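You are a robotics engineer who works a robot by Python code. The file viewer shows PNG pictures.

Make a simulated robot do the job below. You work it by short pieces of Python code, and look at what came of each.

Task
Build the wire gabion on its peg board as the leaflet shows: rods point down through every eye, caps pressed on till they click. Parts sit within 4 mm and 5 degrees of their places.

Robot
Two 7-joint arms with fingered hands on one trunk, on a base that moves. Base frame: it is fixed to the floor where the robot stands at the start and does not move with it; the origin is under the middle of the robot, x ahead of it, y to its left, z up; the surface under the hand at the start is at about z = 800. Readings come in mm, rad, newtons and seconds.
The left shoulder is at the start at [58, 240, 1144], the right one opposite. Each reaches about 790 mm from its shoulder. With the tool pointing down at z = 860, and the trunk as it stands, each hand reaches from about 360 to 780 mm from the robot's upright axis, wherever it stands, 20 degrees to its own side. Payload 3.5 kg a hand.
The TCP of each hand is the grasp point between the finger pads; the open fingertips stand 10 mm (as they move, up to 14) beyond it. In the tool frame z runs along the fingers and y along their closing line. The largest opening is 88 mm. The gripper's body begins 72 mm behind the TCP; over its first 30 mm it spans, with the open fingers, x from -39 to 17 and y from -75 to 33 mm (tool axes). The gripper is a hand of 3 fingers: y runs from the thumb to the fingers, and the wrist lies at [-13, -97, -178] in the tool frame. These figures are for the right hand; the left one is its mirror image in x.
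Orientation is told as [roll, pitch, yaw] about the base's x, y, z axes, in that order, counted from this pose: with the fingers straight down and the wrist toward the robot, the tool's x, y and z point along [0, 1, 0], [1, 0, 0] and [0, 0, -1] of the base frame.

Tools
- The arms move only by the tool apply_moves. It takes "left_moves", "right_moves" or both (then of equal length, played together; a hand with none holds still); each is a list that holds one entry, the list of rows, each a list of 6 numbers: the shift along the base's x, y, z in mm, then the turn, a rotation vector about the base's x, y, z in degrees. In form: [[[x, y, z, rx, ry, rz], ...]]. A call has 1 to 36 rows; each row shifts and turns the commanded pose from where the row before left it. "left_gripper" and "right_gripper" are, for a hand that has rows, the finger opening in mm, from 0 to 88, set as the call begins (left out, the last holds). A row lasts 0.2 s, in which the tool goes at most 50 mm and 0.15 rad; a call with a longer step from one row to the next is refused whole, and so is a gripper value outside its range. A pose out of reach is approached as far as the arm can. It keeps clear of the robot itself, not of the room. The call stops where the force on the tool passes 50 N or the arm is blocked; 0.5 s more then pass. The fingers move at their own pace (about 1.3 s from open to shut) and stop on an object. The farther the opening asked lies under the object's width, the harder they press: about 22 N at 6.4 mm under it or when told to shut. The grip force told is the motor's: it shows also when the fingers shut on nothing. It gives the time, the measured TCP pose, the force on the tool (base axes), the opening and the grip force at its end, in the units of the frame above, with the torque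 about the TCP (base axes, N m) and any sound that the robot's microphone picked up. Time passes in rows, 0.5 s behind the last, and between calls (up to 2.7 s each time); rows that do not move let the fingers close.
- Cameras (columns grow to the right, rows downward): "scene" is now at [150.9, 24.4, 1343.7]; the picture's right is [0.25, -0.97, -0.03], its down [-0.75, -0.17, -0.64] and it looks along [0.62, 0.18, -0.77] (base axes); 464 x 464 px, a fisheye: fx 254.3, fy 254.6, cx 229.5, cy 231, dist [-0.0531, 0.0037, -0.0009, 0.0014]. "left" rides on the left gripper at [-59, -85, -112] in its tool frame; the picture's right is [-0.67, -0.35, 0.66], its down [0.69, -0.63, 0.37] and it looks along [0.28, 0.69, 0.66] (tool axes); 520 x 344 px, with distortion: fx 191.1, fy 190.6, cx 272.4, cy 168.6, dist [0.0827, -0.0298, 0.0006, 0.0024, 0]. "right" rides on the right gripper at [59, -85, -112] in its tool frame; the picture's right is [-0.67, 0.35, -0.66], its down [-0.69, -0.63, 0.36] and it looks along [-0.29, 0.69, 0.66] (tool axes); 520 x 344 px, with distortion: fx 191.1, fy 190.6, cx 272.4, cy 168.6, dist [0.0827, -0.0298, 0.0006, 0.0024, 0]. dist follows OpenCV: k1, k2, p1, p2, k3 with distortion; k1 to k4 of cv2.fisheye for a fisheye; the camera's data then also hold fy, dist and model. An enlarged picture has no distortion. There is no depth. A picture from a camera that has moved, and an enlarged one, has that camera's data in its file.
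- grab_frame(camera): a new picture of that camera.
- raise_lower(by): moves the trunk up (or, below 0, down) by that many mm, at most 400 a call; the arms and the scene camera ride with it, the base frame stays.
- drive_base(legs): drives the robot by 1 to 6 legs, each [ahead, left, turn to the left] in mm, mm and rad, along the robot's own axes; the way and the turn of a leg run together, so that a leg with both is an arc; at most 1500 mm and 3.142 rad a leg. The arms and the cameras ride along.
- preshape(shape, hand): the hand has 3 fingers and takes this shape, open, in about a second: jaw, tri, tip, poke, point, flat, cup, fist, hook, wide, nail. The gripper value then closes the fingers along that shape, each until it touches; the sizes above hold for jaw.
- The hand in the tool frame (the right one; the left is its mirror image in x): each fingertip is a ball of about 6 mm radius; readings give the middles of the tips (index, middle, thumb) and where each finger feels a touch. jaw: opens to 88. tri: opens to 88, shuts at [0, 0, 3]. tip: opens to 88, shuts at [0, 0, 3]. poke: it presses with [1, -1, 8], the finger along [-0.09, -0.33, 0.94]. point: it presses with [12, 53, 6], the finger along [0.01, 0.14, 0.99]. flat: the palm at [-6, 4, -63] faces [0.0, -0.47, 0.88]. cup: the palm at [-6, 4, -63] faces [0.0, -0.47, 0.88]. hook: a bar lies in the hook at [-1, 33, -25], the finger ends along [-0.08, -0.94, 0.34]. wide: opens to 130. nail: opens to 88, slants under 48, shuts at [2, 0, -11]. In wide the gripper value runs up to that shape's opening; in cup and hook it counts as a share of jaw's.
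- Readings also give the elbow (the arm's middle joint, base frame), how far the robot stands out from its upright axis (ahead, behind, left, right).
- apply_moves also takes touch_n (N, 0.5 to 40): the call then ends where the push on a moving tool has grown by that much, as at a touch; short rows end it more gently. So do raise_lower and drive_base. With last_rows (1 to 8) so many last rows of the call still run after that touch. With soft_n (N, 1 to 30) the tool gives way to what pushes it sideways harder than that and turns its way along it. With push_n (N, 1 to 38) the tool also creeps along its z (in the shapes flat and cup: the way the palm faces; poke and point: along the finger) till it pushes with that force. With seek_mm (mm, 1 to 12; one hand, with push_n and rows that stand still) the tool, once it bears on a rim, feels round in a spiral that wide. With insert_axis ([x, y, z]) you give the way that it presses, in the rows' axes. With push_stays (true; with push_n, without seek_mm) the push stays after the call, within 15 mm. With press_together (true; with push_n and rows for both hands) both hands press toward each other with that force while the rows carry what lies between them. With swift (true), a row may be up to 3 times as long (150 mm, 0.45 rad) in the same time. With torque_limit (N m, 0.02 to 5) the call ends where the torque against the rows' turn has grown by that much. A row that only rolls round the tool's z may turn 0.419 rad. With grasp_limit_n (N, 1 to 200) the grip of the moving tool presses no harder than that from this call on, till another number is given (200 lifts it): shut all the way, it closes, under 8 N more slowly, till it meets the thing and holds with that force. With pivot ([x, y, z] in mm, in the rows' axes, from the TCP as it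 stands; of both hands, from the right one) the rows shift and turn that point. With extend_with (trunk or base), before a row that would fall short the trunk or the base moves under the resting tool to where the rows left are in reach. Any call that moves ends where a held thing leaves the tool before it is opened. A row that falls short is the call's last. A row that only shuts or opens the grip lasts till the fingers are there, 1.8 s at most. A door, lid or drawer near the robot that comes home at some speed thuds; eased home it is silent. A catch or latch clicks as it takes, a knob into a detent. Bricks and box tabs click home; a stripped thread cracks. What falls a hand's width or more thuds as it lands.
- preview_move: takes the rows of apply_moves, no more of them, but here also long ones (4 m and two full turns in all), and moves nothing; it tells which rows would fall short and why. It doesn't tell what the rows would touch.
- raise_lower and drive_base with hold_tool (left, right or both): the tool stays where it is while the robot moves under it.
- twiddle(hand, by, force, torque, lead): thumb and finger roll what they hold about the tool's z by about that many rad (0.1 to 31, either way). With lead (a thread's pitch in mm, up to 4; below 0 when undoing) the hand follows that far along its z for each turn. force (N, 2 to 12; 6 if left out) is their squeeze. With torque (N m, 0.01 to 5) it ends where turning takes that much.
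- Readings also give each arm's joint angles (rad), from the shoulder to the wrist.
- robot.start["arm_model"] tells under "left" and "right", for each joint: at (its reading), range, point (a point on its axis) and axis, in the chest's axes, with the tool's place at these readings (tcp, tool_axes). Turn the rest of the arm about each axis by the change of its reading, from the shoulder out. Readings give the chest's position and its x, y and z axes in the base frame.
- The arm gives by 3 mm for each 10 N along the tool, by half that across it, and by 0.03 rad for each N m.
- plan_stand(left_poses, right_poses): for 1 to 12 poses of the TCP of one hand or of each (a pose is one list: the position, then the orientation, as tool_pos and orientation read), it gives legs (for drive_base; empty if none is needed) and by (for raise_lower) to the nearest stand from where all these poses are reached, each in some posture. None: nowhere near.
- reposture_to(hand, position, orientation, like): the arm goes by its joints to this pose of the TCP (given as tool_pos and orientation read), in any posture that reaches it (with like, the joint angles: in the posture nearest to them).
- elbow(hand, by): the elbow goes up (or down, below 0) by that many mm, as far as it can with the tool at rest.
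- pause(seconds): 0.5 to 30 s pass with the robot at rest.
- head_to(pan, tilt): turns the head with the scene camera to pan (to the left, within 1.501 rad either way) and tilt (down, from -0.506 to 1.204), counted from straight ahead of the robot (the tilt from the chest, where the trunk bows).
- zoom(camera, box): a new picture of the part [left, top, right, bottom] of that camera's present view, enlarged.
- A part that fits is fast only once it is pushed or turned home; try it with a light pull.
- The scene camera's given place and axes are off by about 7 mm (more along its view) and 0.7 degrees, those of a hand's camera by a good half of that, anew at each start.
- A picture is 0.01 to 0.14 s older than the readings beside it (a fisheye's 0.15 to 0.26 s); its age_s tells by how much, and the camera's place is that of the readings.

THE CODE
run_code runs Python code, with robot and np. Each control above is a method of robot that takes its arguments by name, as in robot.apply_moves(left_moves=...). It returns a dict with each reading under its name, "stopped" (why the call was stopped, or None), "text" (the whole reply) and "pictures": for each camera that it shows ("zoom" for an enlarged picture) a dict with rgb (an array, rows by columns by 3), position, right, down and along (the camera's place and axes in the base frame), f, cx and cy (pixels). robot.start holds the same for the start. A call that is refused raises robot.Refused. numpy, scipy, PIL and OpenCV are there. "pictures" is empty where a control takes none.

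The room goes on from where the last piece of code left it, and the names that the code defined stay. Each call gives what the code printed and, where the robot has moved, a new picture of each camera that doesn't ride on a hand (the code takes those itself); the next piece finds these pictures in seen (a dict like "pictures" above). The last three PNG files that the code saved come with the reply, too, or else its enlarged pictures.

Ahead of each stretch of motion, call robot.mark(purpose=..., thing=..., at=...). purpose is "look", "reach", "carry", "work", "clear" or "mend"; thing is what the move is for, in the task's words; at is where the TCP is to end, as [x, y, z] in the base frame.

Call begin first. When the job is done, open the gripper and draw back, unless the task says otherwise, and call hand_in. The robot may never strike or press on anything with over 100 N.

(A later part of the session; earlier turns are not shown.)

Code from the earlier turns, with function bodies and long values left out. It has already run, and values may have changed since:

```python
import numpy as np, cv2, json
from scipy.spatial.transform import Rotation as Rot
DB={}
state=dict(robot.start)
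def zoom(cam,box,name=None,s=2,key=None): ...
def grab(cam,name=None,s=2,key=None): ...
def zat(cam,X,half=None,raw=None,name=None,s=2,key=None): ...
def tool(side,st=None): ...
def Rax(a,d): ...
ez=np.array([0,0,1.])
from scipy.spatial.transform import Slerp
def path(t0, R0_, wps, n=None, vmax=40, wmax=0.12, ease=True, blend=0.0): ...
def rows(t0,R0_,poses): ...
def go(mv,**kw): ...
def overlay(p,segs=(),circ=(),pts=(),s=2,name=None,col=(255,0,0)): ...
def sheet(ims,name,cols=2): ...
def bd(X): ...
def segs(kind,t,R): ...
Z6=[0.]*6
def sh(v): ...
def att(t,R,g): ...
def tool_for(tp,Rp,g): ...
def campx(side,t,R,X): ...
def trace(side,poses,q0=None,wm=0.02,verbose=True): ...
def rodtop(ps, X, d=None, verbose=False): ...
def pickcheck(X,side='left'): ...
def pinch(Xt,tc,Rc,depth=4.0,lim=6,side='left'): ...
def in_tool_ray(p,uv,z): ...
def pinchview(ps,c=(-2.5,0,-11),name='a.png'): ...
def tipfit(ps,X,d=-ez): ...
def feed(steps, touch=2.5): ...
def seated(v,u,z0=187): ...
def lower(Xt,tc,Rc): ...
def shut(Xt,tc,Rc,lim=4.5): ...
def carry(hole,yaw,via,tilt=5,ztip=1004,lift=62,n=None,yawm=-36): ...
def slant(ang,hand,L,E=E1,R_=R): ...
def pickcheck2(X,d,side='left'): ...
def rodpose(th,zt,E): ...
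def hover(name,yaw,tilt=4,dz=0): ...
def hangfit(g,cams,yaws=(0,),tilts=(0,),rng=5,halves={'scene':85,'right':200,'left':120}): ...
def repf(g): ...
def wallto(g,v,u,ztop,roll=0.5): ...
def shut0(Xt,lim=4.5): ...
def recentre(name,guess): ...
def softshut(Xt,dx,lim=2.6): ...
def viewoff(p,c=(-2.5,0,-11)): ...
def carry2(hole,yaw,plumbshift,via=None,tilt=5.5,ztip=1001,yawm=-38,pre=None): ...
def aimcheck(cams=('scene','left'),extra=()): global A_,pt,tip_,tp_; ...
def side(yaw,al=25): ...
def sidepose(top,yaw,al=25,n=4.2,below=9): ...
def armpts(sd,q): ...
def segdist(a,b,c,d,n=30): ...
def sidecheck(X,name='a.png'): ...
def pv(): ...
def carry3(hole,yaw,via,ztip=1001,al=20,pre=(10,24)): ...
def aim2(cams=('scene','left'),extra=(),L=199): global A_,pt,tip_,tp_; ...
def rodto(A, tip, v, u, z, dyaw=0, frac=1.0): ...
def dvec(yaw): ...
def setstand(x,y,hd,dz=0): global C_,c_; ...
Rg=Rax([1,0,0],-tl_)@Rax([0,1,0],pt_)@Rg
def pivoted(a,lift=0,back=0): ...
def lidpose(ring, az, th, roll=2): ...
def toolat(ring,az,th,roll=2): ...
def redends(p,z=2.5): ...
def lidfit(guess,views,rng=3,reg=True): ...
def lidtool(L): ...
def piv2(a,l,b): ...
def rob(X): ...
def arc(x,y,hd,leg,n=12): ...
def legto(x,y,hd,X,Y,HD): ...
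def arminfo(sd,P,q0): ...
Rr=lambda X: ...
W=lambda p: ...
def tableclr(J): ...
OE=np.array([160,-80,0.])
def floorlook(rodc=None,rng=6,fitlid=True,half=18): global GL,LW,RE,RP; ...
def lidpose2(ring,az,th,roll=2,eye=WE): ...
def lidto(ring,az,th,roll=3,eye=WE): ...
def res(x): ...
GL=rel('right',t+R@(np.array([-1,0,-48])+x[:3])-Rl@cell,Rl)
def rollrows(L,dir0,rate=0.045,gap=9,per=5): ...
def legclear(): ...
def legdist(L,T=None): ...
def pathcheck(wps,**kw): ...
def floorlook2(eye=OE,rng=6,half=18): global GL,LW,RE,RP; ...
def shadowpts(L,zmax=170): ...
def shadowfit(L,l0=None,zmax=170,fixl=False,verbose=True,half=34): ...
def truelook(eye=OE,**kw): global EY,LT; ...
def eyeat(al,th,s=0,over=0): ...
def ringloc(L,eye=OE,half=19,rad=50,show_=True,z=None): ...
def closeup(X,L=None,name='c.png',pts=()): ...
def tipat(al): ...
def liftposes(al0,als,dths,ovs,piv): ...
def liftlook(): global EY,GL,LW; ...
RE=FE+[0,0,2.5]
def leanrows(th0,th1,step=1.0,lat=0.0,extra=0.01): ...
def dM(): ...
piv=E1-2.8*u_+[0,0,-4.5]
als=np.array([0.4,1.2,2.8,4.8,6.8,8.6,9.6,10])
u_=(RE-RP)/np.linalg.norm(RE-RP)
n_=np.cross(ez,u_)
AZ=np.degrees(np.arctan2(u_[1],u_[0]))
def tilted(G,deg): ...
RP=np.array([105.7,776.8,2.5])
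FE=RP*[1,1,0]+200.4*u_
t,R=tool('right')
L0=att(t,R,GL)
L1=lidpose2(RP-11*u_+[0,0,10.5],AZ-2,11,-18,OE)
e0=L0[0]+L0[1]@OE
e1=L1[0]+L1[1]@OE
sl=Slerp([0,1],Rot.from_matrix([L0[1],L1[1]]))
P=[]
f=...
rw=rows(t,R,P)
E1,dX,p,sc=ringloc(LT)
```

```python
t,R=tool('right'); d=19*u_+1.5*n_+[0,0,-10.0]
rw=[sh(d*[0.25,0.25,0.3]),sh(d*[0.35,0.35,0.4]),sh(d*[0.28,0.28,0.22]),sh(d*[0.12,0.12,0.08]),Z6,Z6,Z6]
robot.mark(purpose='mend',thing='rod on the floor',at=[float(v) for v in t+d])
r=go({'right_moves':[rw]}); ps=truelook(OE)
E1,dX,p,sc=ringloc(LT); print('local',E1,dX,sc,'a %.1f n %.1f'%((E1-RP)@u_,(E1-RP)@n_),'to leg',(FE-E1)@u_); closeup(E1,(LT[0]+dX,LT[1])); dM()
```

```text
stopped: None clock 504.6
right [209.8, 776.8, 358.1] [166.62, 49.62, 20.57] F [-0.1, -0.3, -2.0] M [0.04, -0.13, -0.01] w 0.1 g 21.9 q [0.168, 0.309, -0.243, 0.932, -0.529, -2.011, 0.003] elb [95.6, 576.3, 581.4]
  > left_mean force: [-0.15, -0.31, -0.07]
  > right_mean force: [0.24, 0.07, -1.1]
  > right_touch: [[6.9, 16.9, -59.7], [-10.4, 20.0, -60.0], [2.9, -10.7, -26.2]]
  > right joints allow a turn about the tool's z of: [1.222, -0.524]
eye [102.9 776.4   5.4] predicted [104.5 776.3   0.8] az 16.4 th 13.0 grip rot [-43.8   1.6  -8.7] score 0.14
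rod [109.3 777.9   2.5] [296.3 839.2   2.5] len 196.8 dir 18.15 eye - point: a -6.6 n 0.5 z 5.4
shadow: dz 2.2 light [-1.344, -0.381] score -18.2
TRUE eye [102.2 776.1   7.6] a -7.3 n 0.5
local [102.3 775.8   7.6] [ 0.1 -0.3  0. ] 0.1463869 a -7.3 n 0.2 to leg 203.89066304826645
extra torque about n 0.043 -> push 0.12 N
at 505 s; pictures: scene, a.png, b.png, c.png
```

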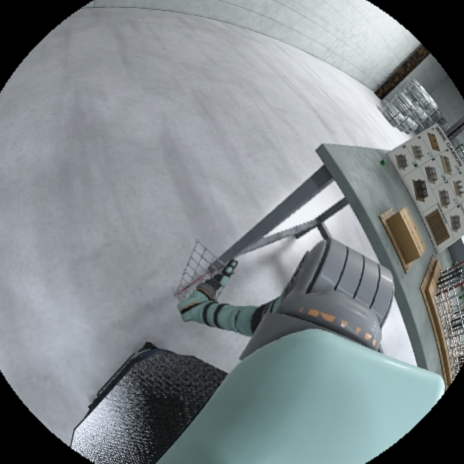

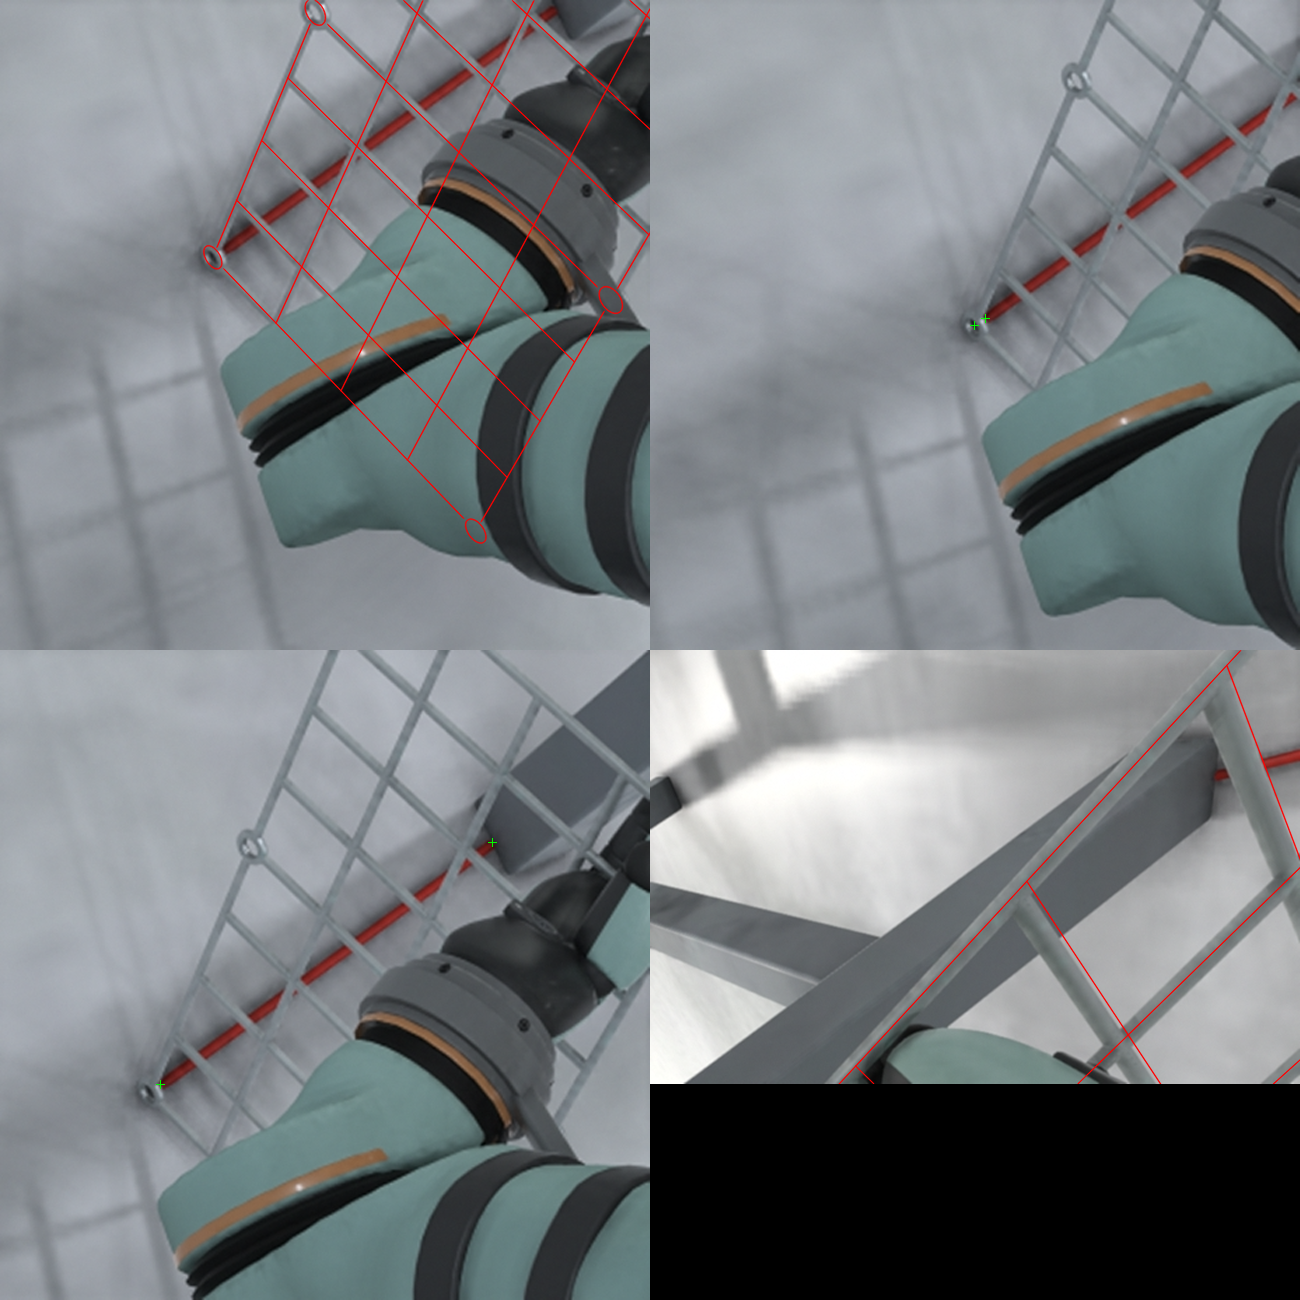

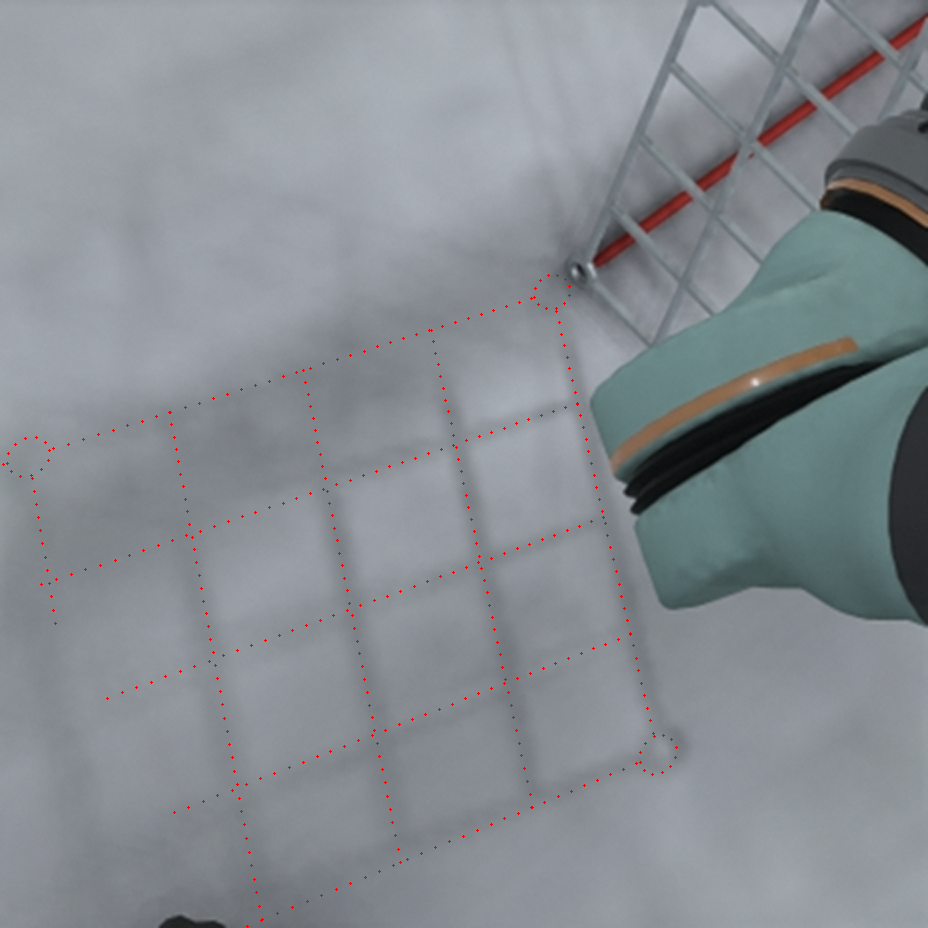

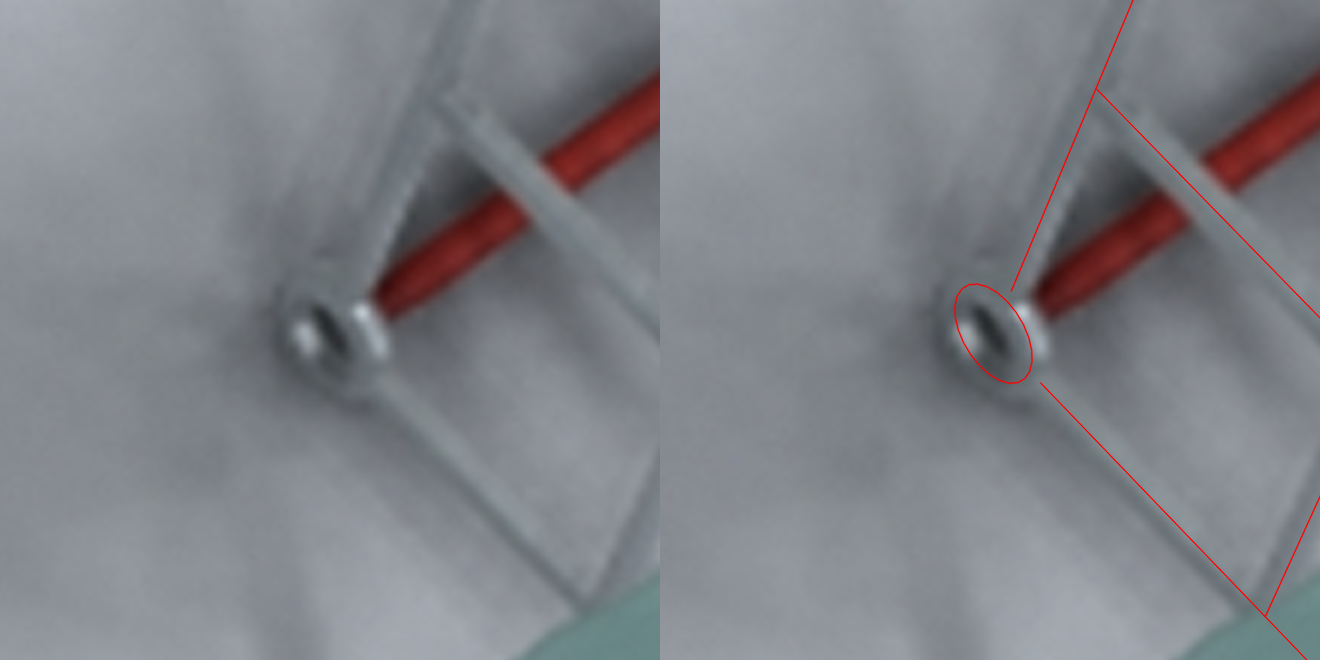

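```python
HP=np.array([-0.5,17.3,-60.9]); HA=GL[1][:,1]*np.sign(GL[1][0,1]); print(HA)
def hingeposes(degs,adv=0.0,dz=0.0):
    t,R=tool('right'); p=t+R@HP; P=[]
    for dg in degs:
        Q=Rax(R@HA,dg); f=dg/degs[-1]; P.append((p+Q@(t-p)+f*(adv*u_+[0,0,dz]),Q@R))
    return P
t,R=tool('right'); P=hingeposes(np.arange(1,9)*0.8,adv=2.0,dz=-0.2); rw=rows(t,R,P); print(np.round(rw[0],2)); print(robot.preview_move(right_moves=[rw])['text'])
robot.mark(purpose='mend',thing='rod on the floor',at=[float(v) for v in P[-1][0]])
r=go({'right_moves':[rw+[Z6,Z6]]},torque_limit=0.4); ps=truelook(OE)
E1,dX,p,sc=ringloc(LT); print('local',E1,dX,sc,'a %.1f n %.1f'%((E1-RP)@u_,(E1-RP)@n_),'to leg',(FE-E1)@u_); closeup(E1,(LT[0]+dX,LT[1])); dM()
```

```text
[ 1.  -0.2 -0. ]
[-0.5 -0.1  0.4  0.3 -0.7  0.2]
every row is in reach
right fingertips at the last pose, as now bent (base frame): [[209.0, 773.0, 364.0], [197.0, 781.0, 366.0], [203.0, 775.0, 364.0]]
stopped: None clock 506.7
right [204.5, 775.7, 362.8] [166.5, 43.49, 22.29] F [-0.1, -0.6, -1.4] M [0.05, -0.03, 0.0] w 0.1 g 21.8 q [0.236, 0.276, -0.223, 0.757, -0.585, -2.077, 0.112] elb [76.3, 586.6, 576.6]
  > left_mean force: [0.24, 0.49, 0.0]
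  > right_mean force: [-0.53, 0.22, -2.03]
  > right_touch: [[7.7, 16.2, -60.2], [-10.0, 19.9, -59.7], [2.0, -8.3, -22.9]]
  > right joints allow a turn about the tool's z of: [1.047, -0.349]
eye [103.  775.8   7.6] predicted [133.2 786.    1.4] az 16.5 th 12.9 grip rot [-50.1   2.1  -8.1] score 0.16
rod [110.1 778.2   2.5] [296.3 839.2   2.5] len 195.9 dir 18.16 eye - point: a -7.5 n -0.0 z 7.6
shadow: dz -0.9 light [-1.352, -0.374] score -17.8
TRUE eye [103.3 775.9   6.8] a -7.2 n -0.0
local [103.3 775.9   6.8] [ 0.  -0.1  0. ] 0.1814056 a -7.2 n -0.1 to leg 202.9772976702085
extra torque about n 0.120 -> push 0.34 N
at 507 s; pictures: scene, a.png, b.png, c.png
```

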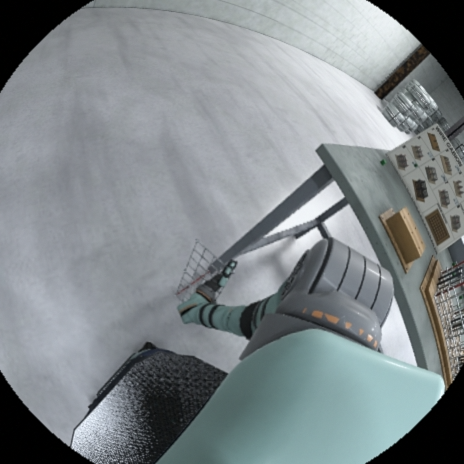

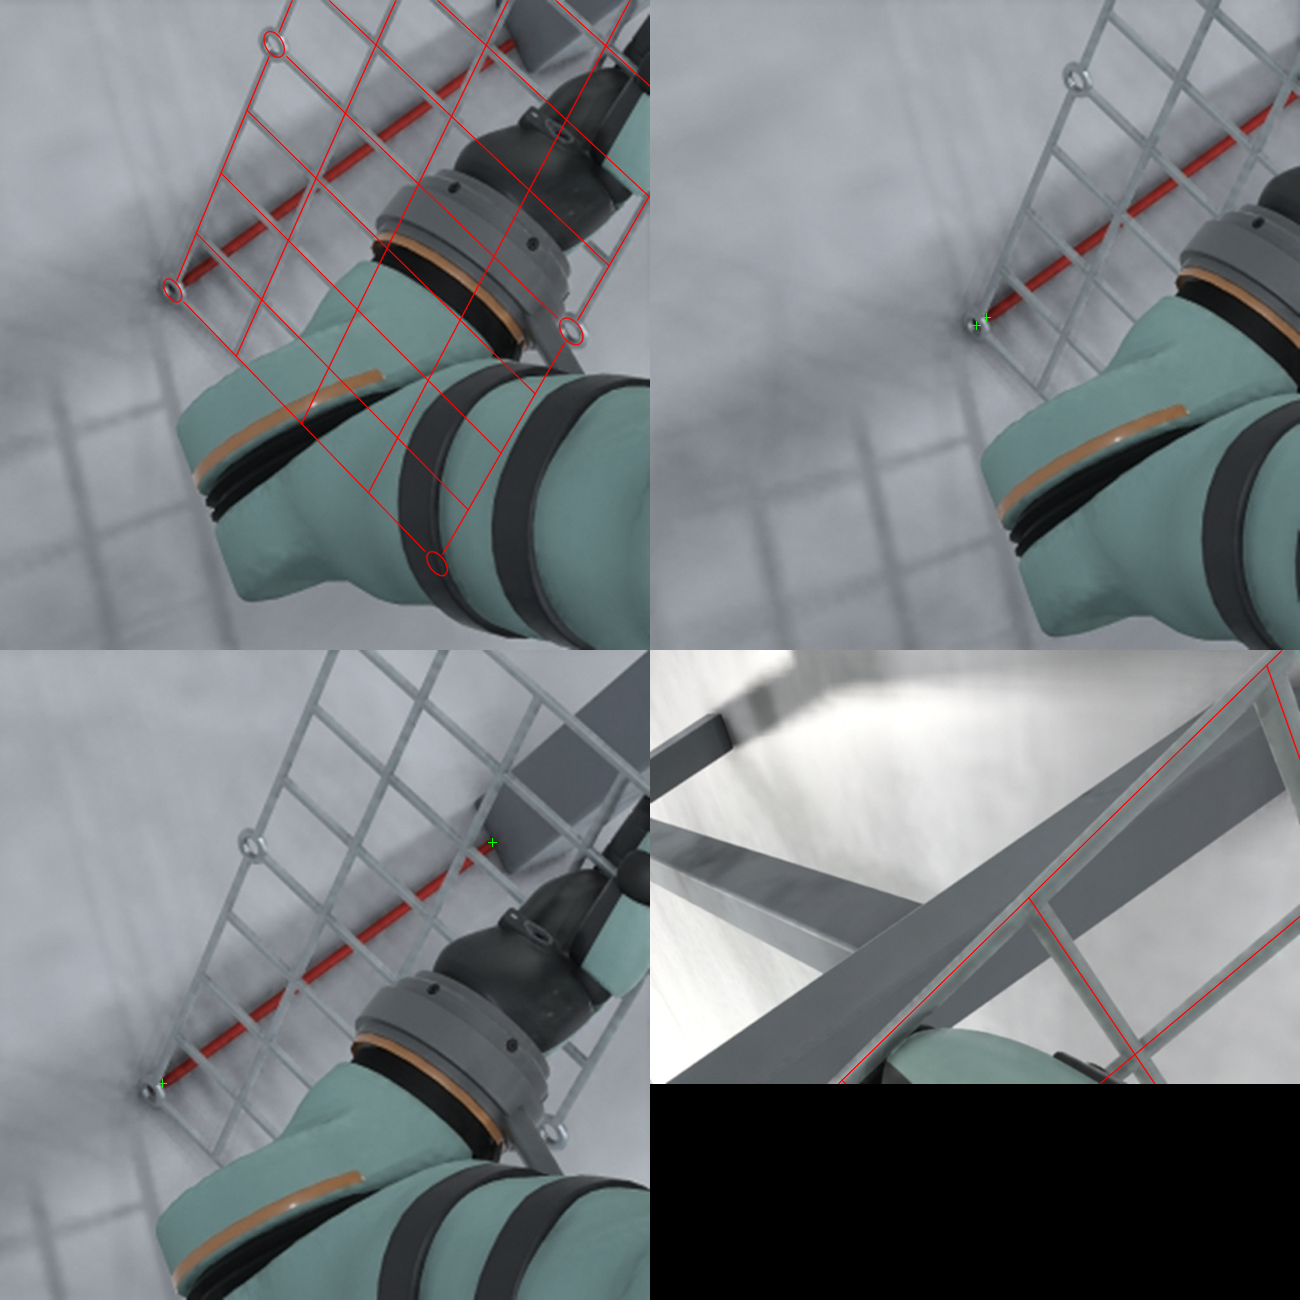

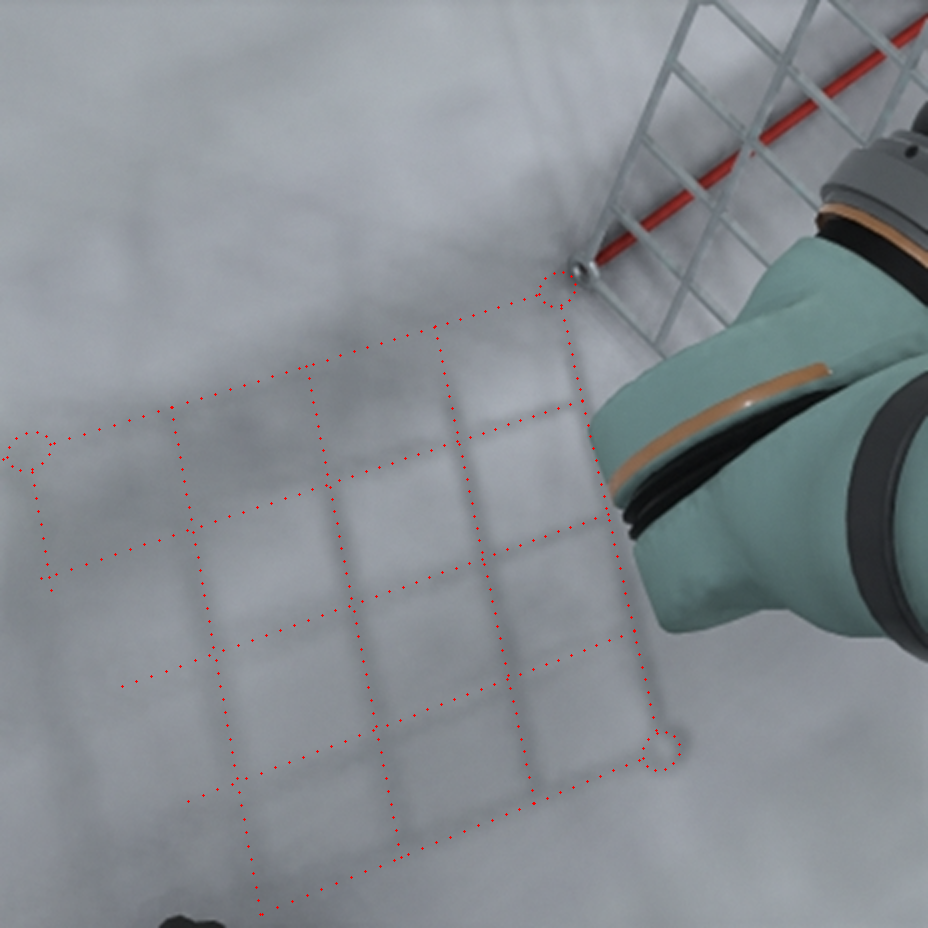

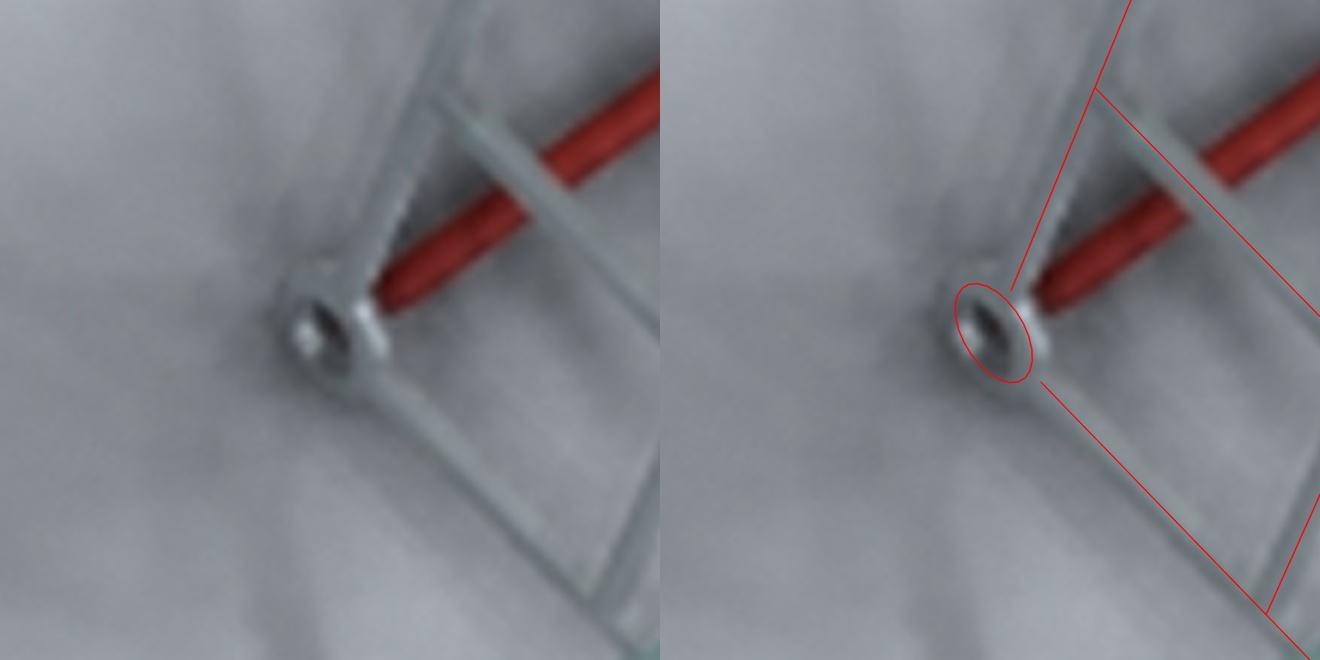

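```python
HA=GL[1][:,1]*np.sign(GL[1][0,1])
t,R=tool('right'); P=hingeposes(np.arange(1,9)*0.8,adv=1.5,dz=-0.4); rw=rows(t,R,P); pv_=robot.preview_move(right_moves=[rw])['text']; print(pv_)
arminfo('right',[P[-1]],state['right_joint angles'])
if pv_.startswith('every row'):
    robot.mark(purpose='mend',thing='rod on the floor',at=[float(v) for v in P[-1][0]])
    r=go({'right_moves':[rw+[Z6,Z6]]},torque_limit=0.4); ps=truelook(OE)
    E1,dX,p,sc=ringloc(LT); print('local',E1,dX,sc,'a %.1f n %.1f'%((E1-RP)@u_,(E1-RP)@n_),'to leg',(FE-E1)@u_); closeup(E1,(LT[0]+dX,LT[1])); dM(); grab('right','b.png',2)
```

```text
every row is in reach
right fingertips at the last pose, as now bent (base frame): [[205.0, 772.0, 367.0], [192.0, 780.0, 367.0], [198.0, 774.0, 366.0]]
    [200. 775. 365.] [0.36, 0.23, -0.19, 0.47, -0.63, -2.14, 0.28] m 0.43 el [ 45. 615. 566.] wr [ 44. 672. 285.] err 0.1 table 272
stopped: None clock 508.8
right [199.4, 775.2, 363.7] [165.93, 37.3, 24.06] F [1.2, -0.6, 1.8] M [-0.08, -0.02, 0.04] w 0.1 g 21.7 q [0.363, 0.237, -0.194, 0.452, -0.632, -2.136, 0.283] elb [43.1, 615.1, 563.9]
  > left_mean force: [0.2, 0.17, -0.26]
  > right_mean force: [0.91, -0.32, 1.49]
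  > right_touch: [[5.9, 14.4, -58.1], [-10.2, 18.9, -58.8], -]
  > right joints allow a turn about the tool's z of: [0.698, 0.0]
eye [103.1 775.4   9. ] predicted [134.5 785.    0.2] az 16.1 th 13.1 grip rot [-56.9   3.4  -7.7] score 0.15
rod [110.6 778.3   2.5] [296.2 839.2   2.5] len 195.3 dir 18.16 eye - point: a -8.0 n -0.4 z 9.0
shadow: dz -2.1 light [-1.35, -0.373] score -18.2
TRUE eye [103.8 775.7   6.9] a -7.3 n -0.4
local [103.7 775.7   6.9] [-0.1  0.1  0. ] 0.17122065 a -7.4 n -0.3 to leg 202.66620765772421
extra torque about n 0.154 -> push 0.43 N
at 509 s; pictures: scene, a.png, c.png, b.png
```

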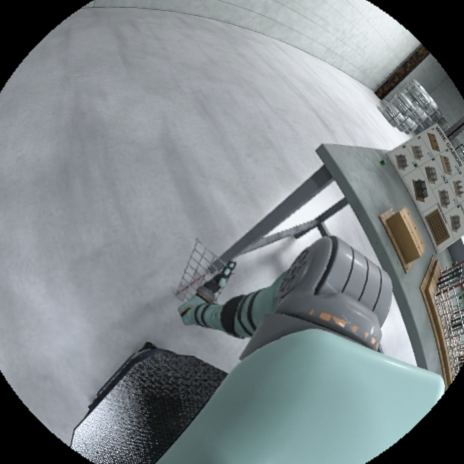

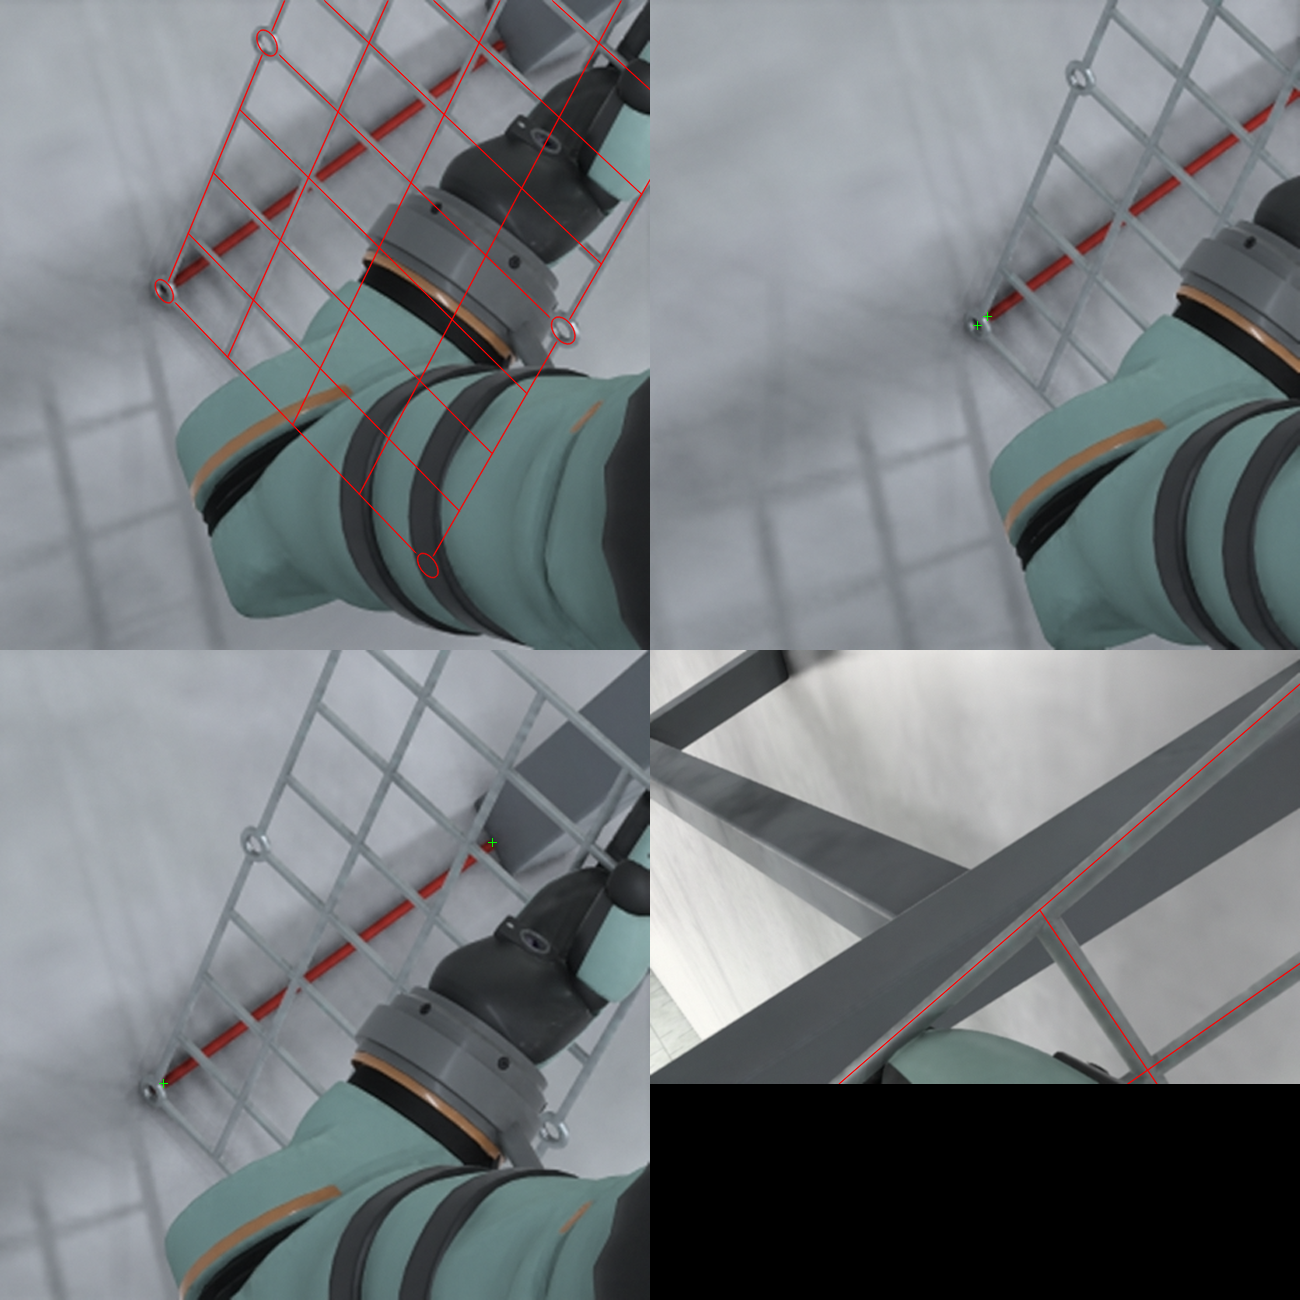

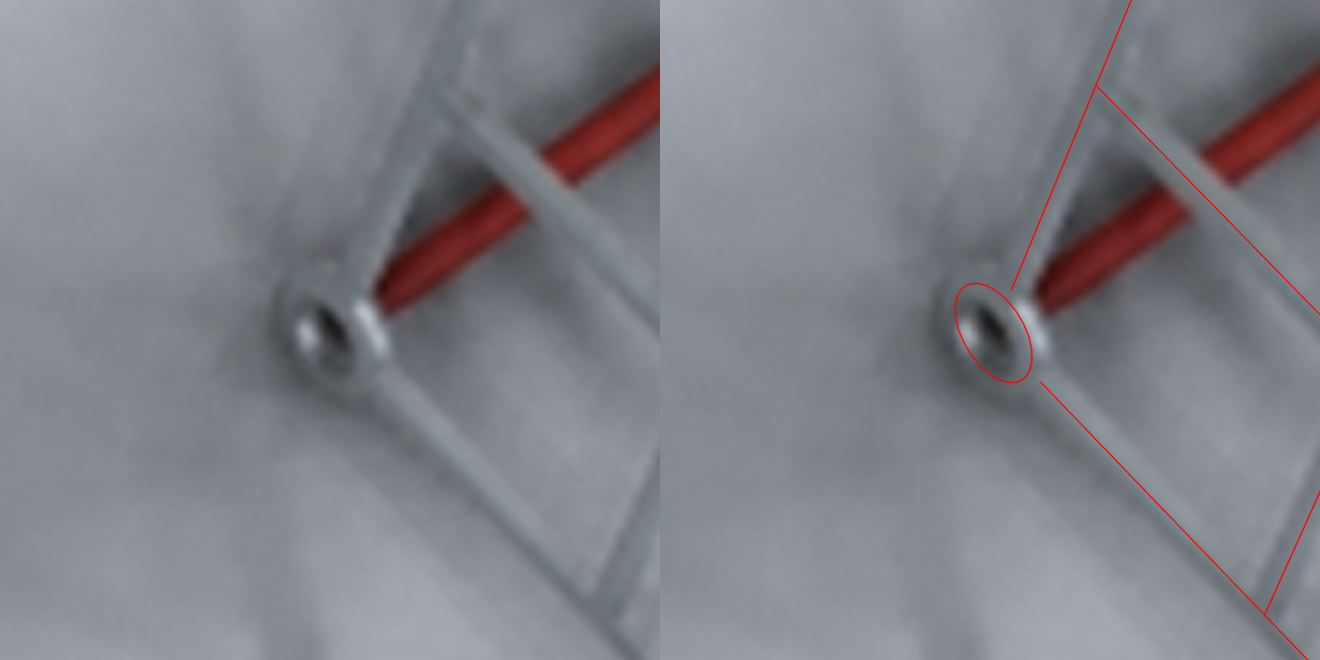

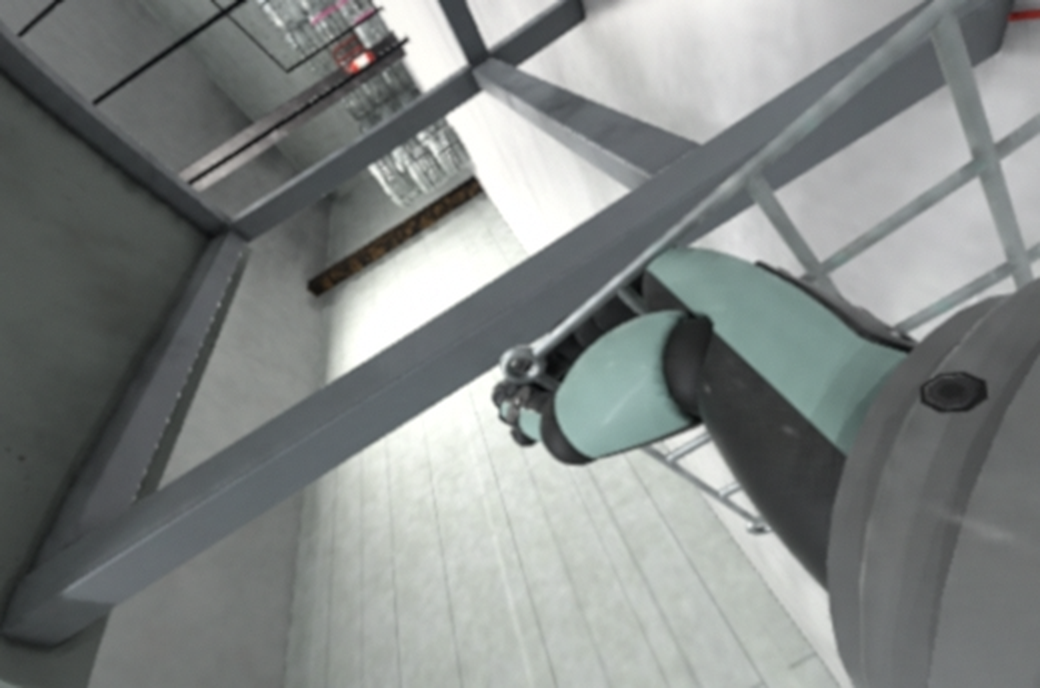

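```python
for x in(-160,-120,-80,-40): print(x,[ (GL[0]+GL[1]@[x,y,0]).round(1).tolist() for y in(40,80)])
print(state['right_fingertips'])
HA=GL[1][:,1]*np.sign(GL[1][0,1]); t,R=tool('right')
for dg in(3,5,7,9):
    P=hingeposes(np.linspace(0,dg,5)[1:],adv=0.5,dz=1.3); print(dg,robot.preview_move(right_moves=[rows(t,R,P)])['text'][:260])
hp=t+R@HP
a=zat('scene',hp,half=24); b=zoom('right',[300,90,500,222]); c=zoom('right',[230,130,370,222])
sheet([overlay(a,s=1.4),overlay(a,segs('flat',*LW),s=1.4),overlay(b,s=1.25),overlay(c,s=1.25)],'a.png')
print([k for k in DB.keys() if not k.startswith('z')][:80])
```

```text
-160 [[-22.6, 3.3, -20.3], [16.2, -6.2, -21.4]]
-120 [[-20.2, 17.5, -57.7], [18.7, 8.0, -58.7]]
-80 [[-17.8, 31.6, -95.0], [21.1, 22.2, -96.1]]
-40 [[-15.3, 45.8, -132.3], [23.5, 36.4, -133.4]]
[[5.0, 0.7, 3.2], [-7.0, -6.6, 0.7], [-0.2, -3.4, -0.7]]
3 every row is in reach
right fingertips at the last pose, as now bent (base frame): [[202.0, 772.0, 370.0], [189.0, 779.0, 369.0], [196.0, 773.0, 368.0]]
5 every row is in reach
right fingertips at the last pose, as now bent (base frame): [[199.0, 771.0, 370.0], [186.0, 778.0, 370.0], [193.0, 773.0, 368.0]]
7 every row is in reach
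right fingertips at the last pose, as now bent (base frame): [[197.0, 771.0, 371.0], [184.0, 778.0, 370.0], [191.0, 772.0, 369.0]]
9 every row is in reach
right fingertips at the last pose, as now bent (base frame): [[195.0, 770.0, 371.0], [182.0, 777.0, 370.0], [189.0, 771.0, 369.0]]
['s0', 'l0', 'r0', 'l0b', 'r0b', 's0b', 's0r1', 's0r2', 's0r3', 's0r4', 's0r5', 's0r', 'r0r1', 'r0r2', 'l0r1', 's0r6', 's0rod', 'l0rod', 's0lh', 's0lh2', 's0base', 'r0base', 'l0base', 'l0far', 'r0far', 'l2', 'r2', 'l2a', 'r2a', 'leg0', 'rod0', 'leg1', 'fl0', 'rod1', 'rod2', 'leg2', 'leg3', 'leg4']
at 509 s; pictures: scene, a.png
```

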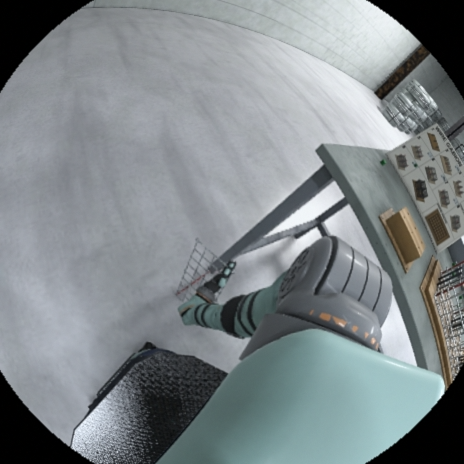

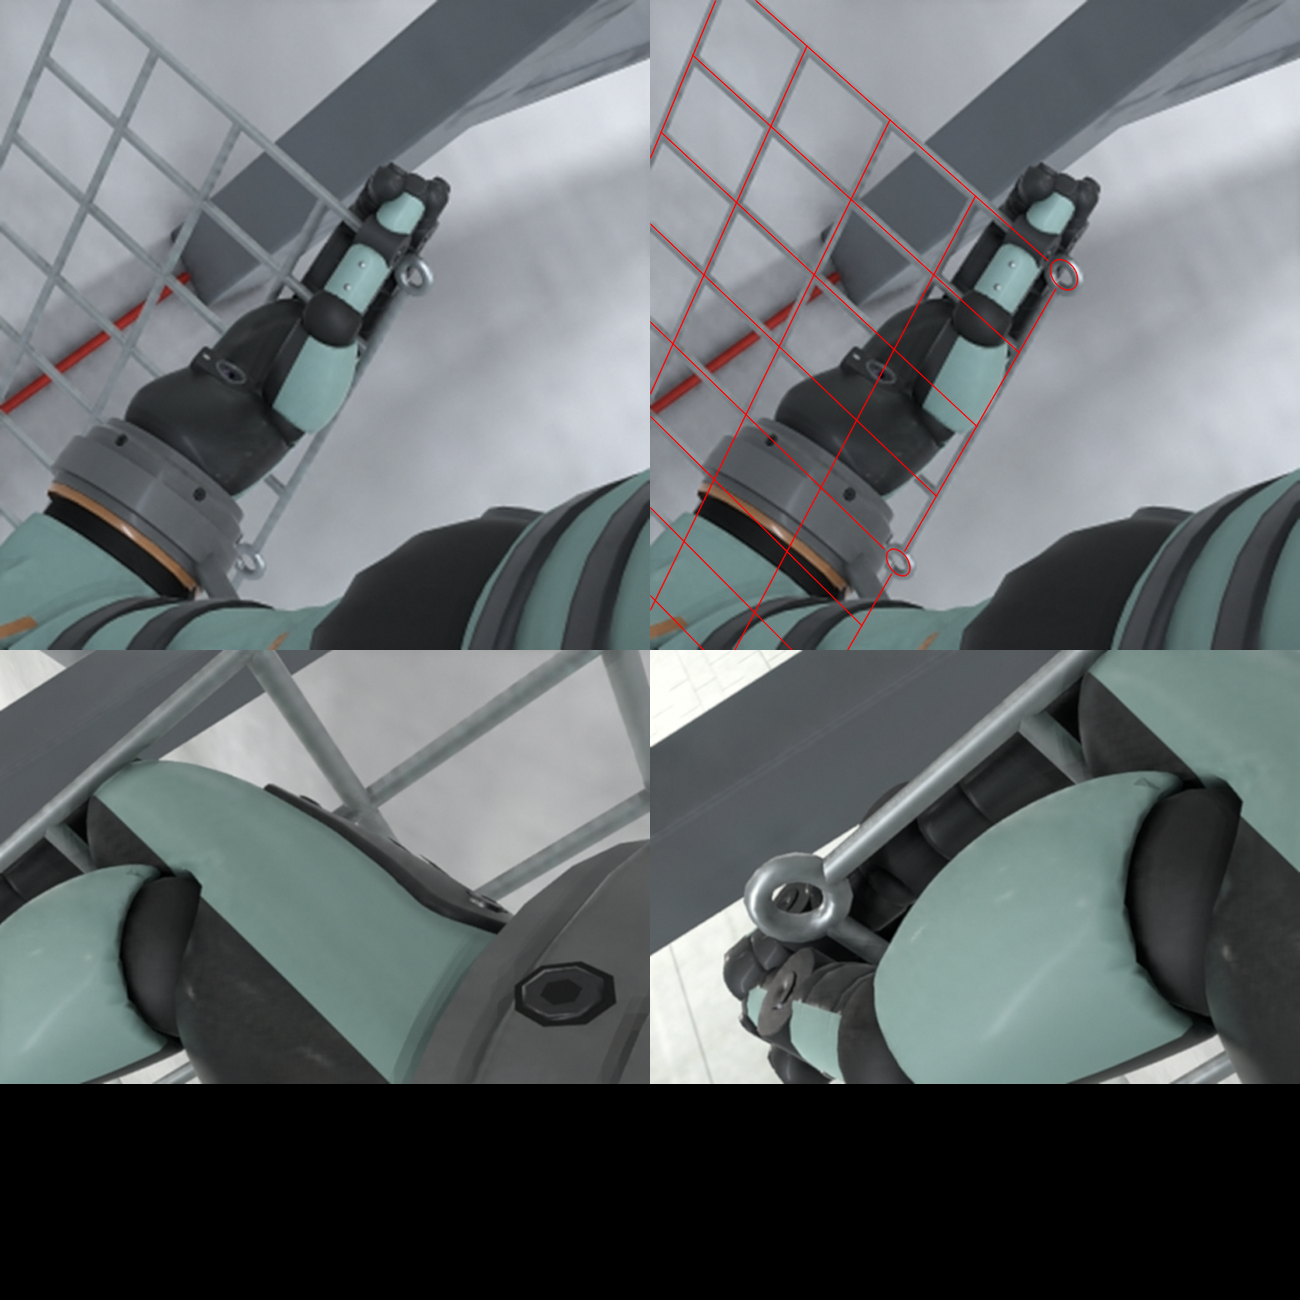

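```python
HP=GL[0]+GL[1]@[-120,60,0]
t,R=tool('right'); P=hingeposes(np.arange(1,8)*0.72,adv=0.5,dz=1.1); rw=rows(t,R,P)
robot.mark(purpose='mend',thing='rod on the floor',at=[float(v) for v in P[-1][0]])
r=go({'right_moves':[rw+[Z6,Z6]]},torque_limit=0.4); print(P[-1][0]); ps=truelook(OE)
E1,dX,p,sc=ringloc(LT); print('local',E1,dX,sc,'a %.1f n %.1f'%((E1-RP)@u_,(E1-RP)@n_),'to leg',(FE-E1)@u_); closeup(E1,(LT[0]+dX,LT[1])); dM()
for x in(-160,-120,-80): print(x,[ (GL[0]+GL[1]@[x,y,0]).round(1).tolist() for y in(40,80)])
zoom('right',[230,110,400,222],'b.png')
```

```text
stopped: None clock 512.6
right [196.6, 773.7, 370.4] [165.81, 33.52, 25.38] F [-0.5, 0.8, -2.7] M [0.0, -0.03, 0.04] w 0.1 g 22.0 q [0.593, 0.274, -1.951, 0.169, 1.25, -2.288, 0.648] elb [12.6, 637.7, 558.9]
  > left_mean force: [0.0, -0.01, -0.01]
  > right_mean force: [-0.37, 0.04, -2.87]
  > right_touch: [[5.1, 1.3, -21.0], -, -]
  > right joints allow a turn about the tool's z of: [0.524, 0.0]
[195.1 774.2 366.5]
eye [114.6 750.    7.4] predicted [121.9 781.2  10.6] az 19.0 th 12.4 grip rot [-60.   -1.7 -10. ] score 0.15
rod [122.6 757.6   2.5] [295.8 840.    2.5] len 191.8 dir 25.44 eye - point: a -10.5 n -3.4 z 7.4
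shadow: dz 0.5 light [-1.351, -0.378] score -19.6
TRUE eye [114.4 749.9   7.9] a -10.7 n -3.4
local [114.5 749.6   7.9] [ 0.1 -0.3  0. ] 0.11754707 a -10.1 n -5.0 to leg 200.4855977234075
extra torque about n 0.105 -> push 0.29 N
-160 [[-27.8, 8.0, -24.0], [11.0, -1.1, -21.0]]
-120 [[-22.1, 19.9, -61.8], [16.7, 10.8, -58.8]]
-80 [[-16.4, 31.7, -99.6], [22.4, 22.6, -96.6]]
at 513 s; pictures: scene, a.png, c.png, b.png
```

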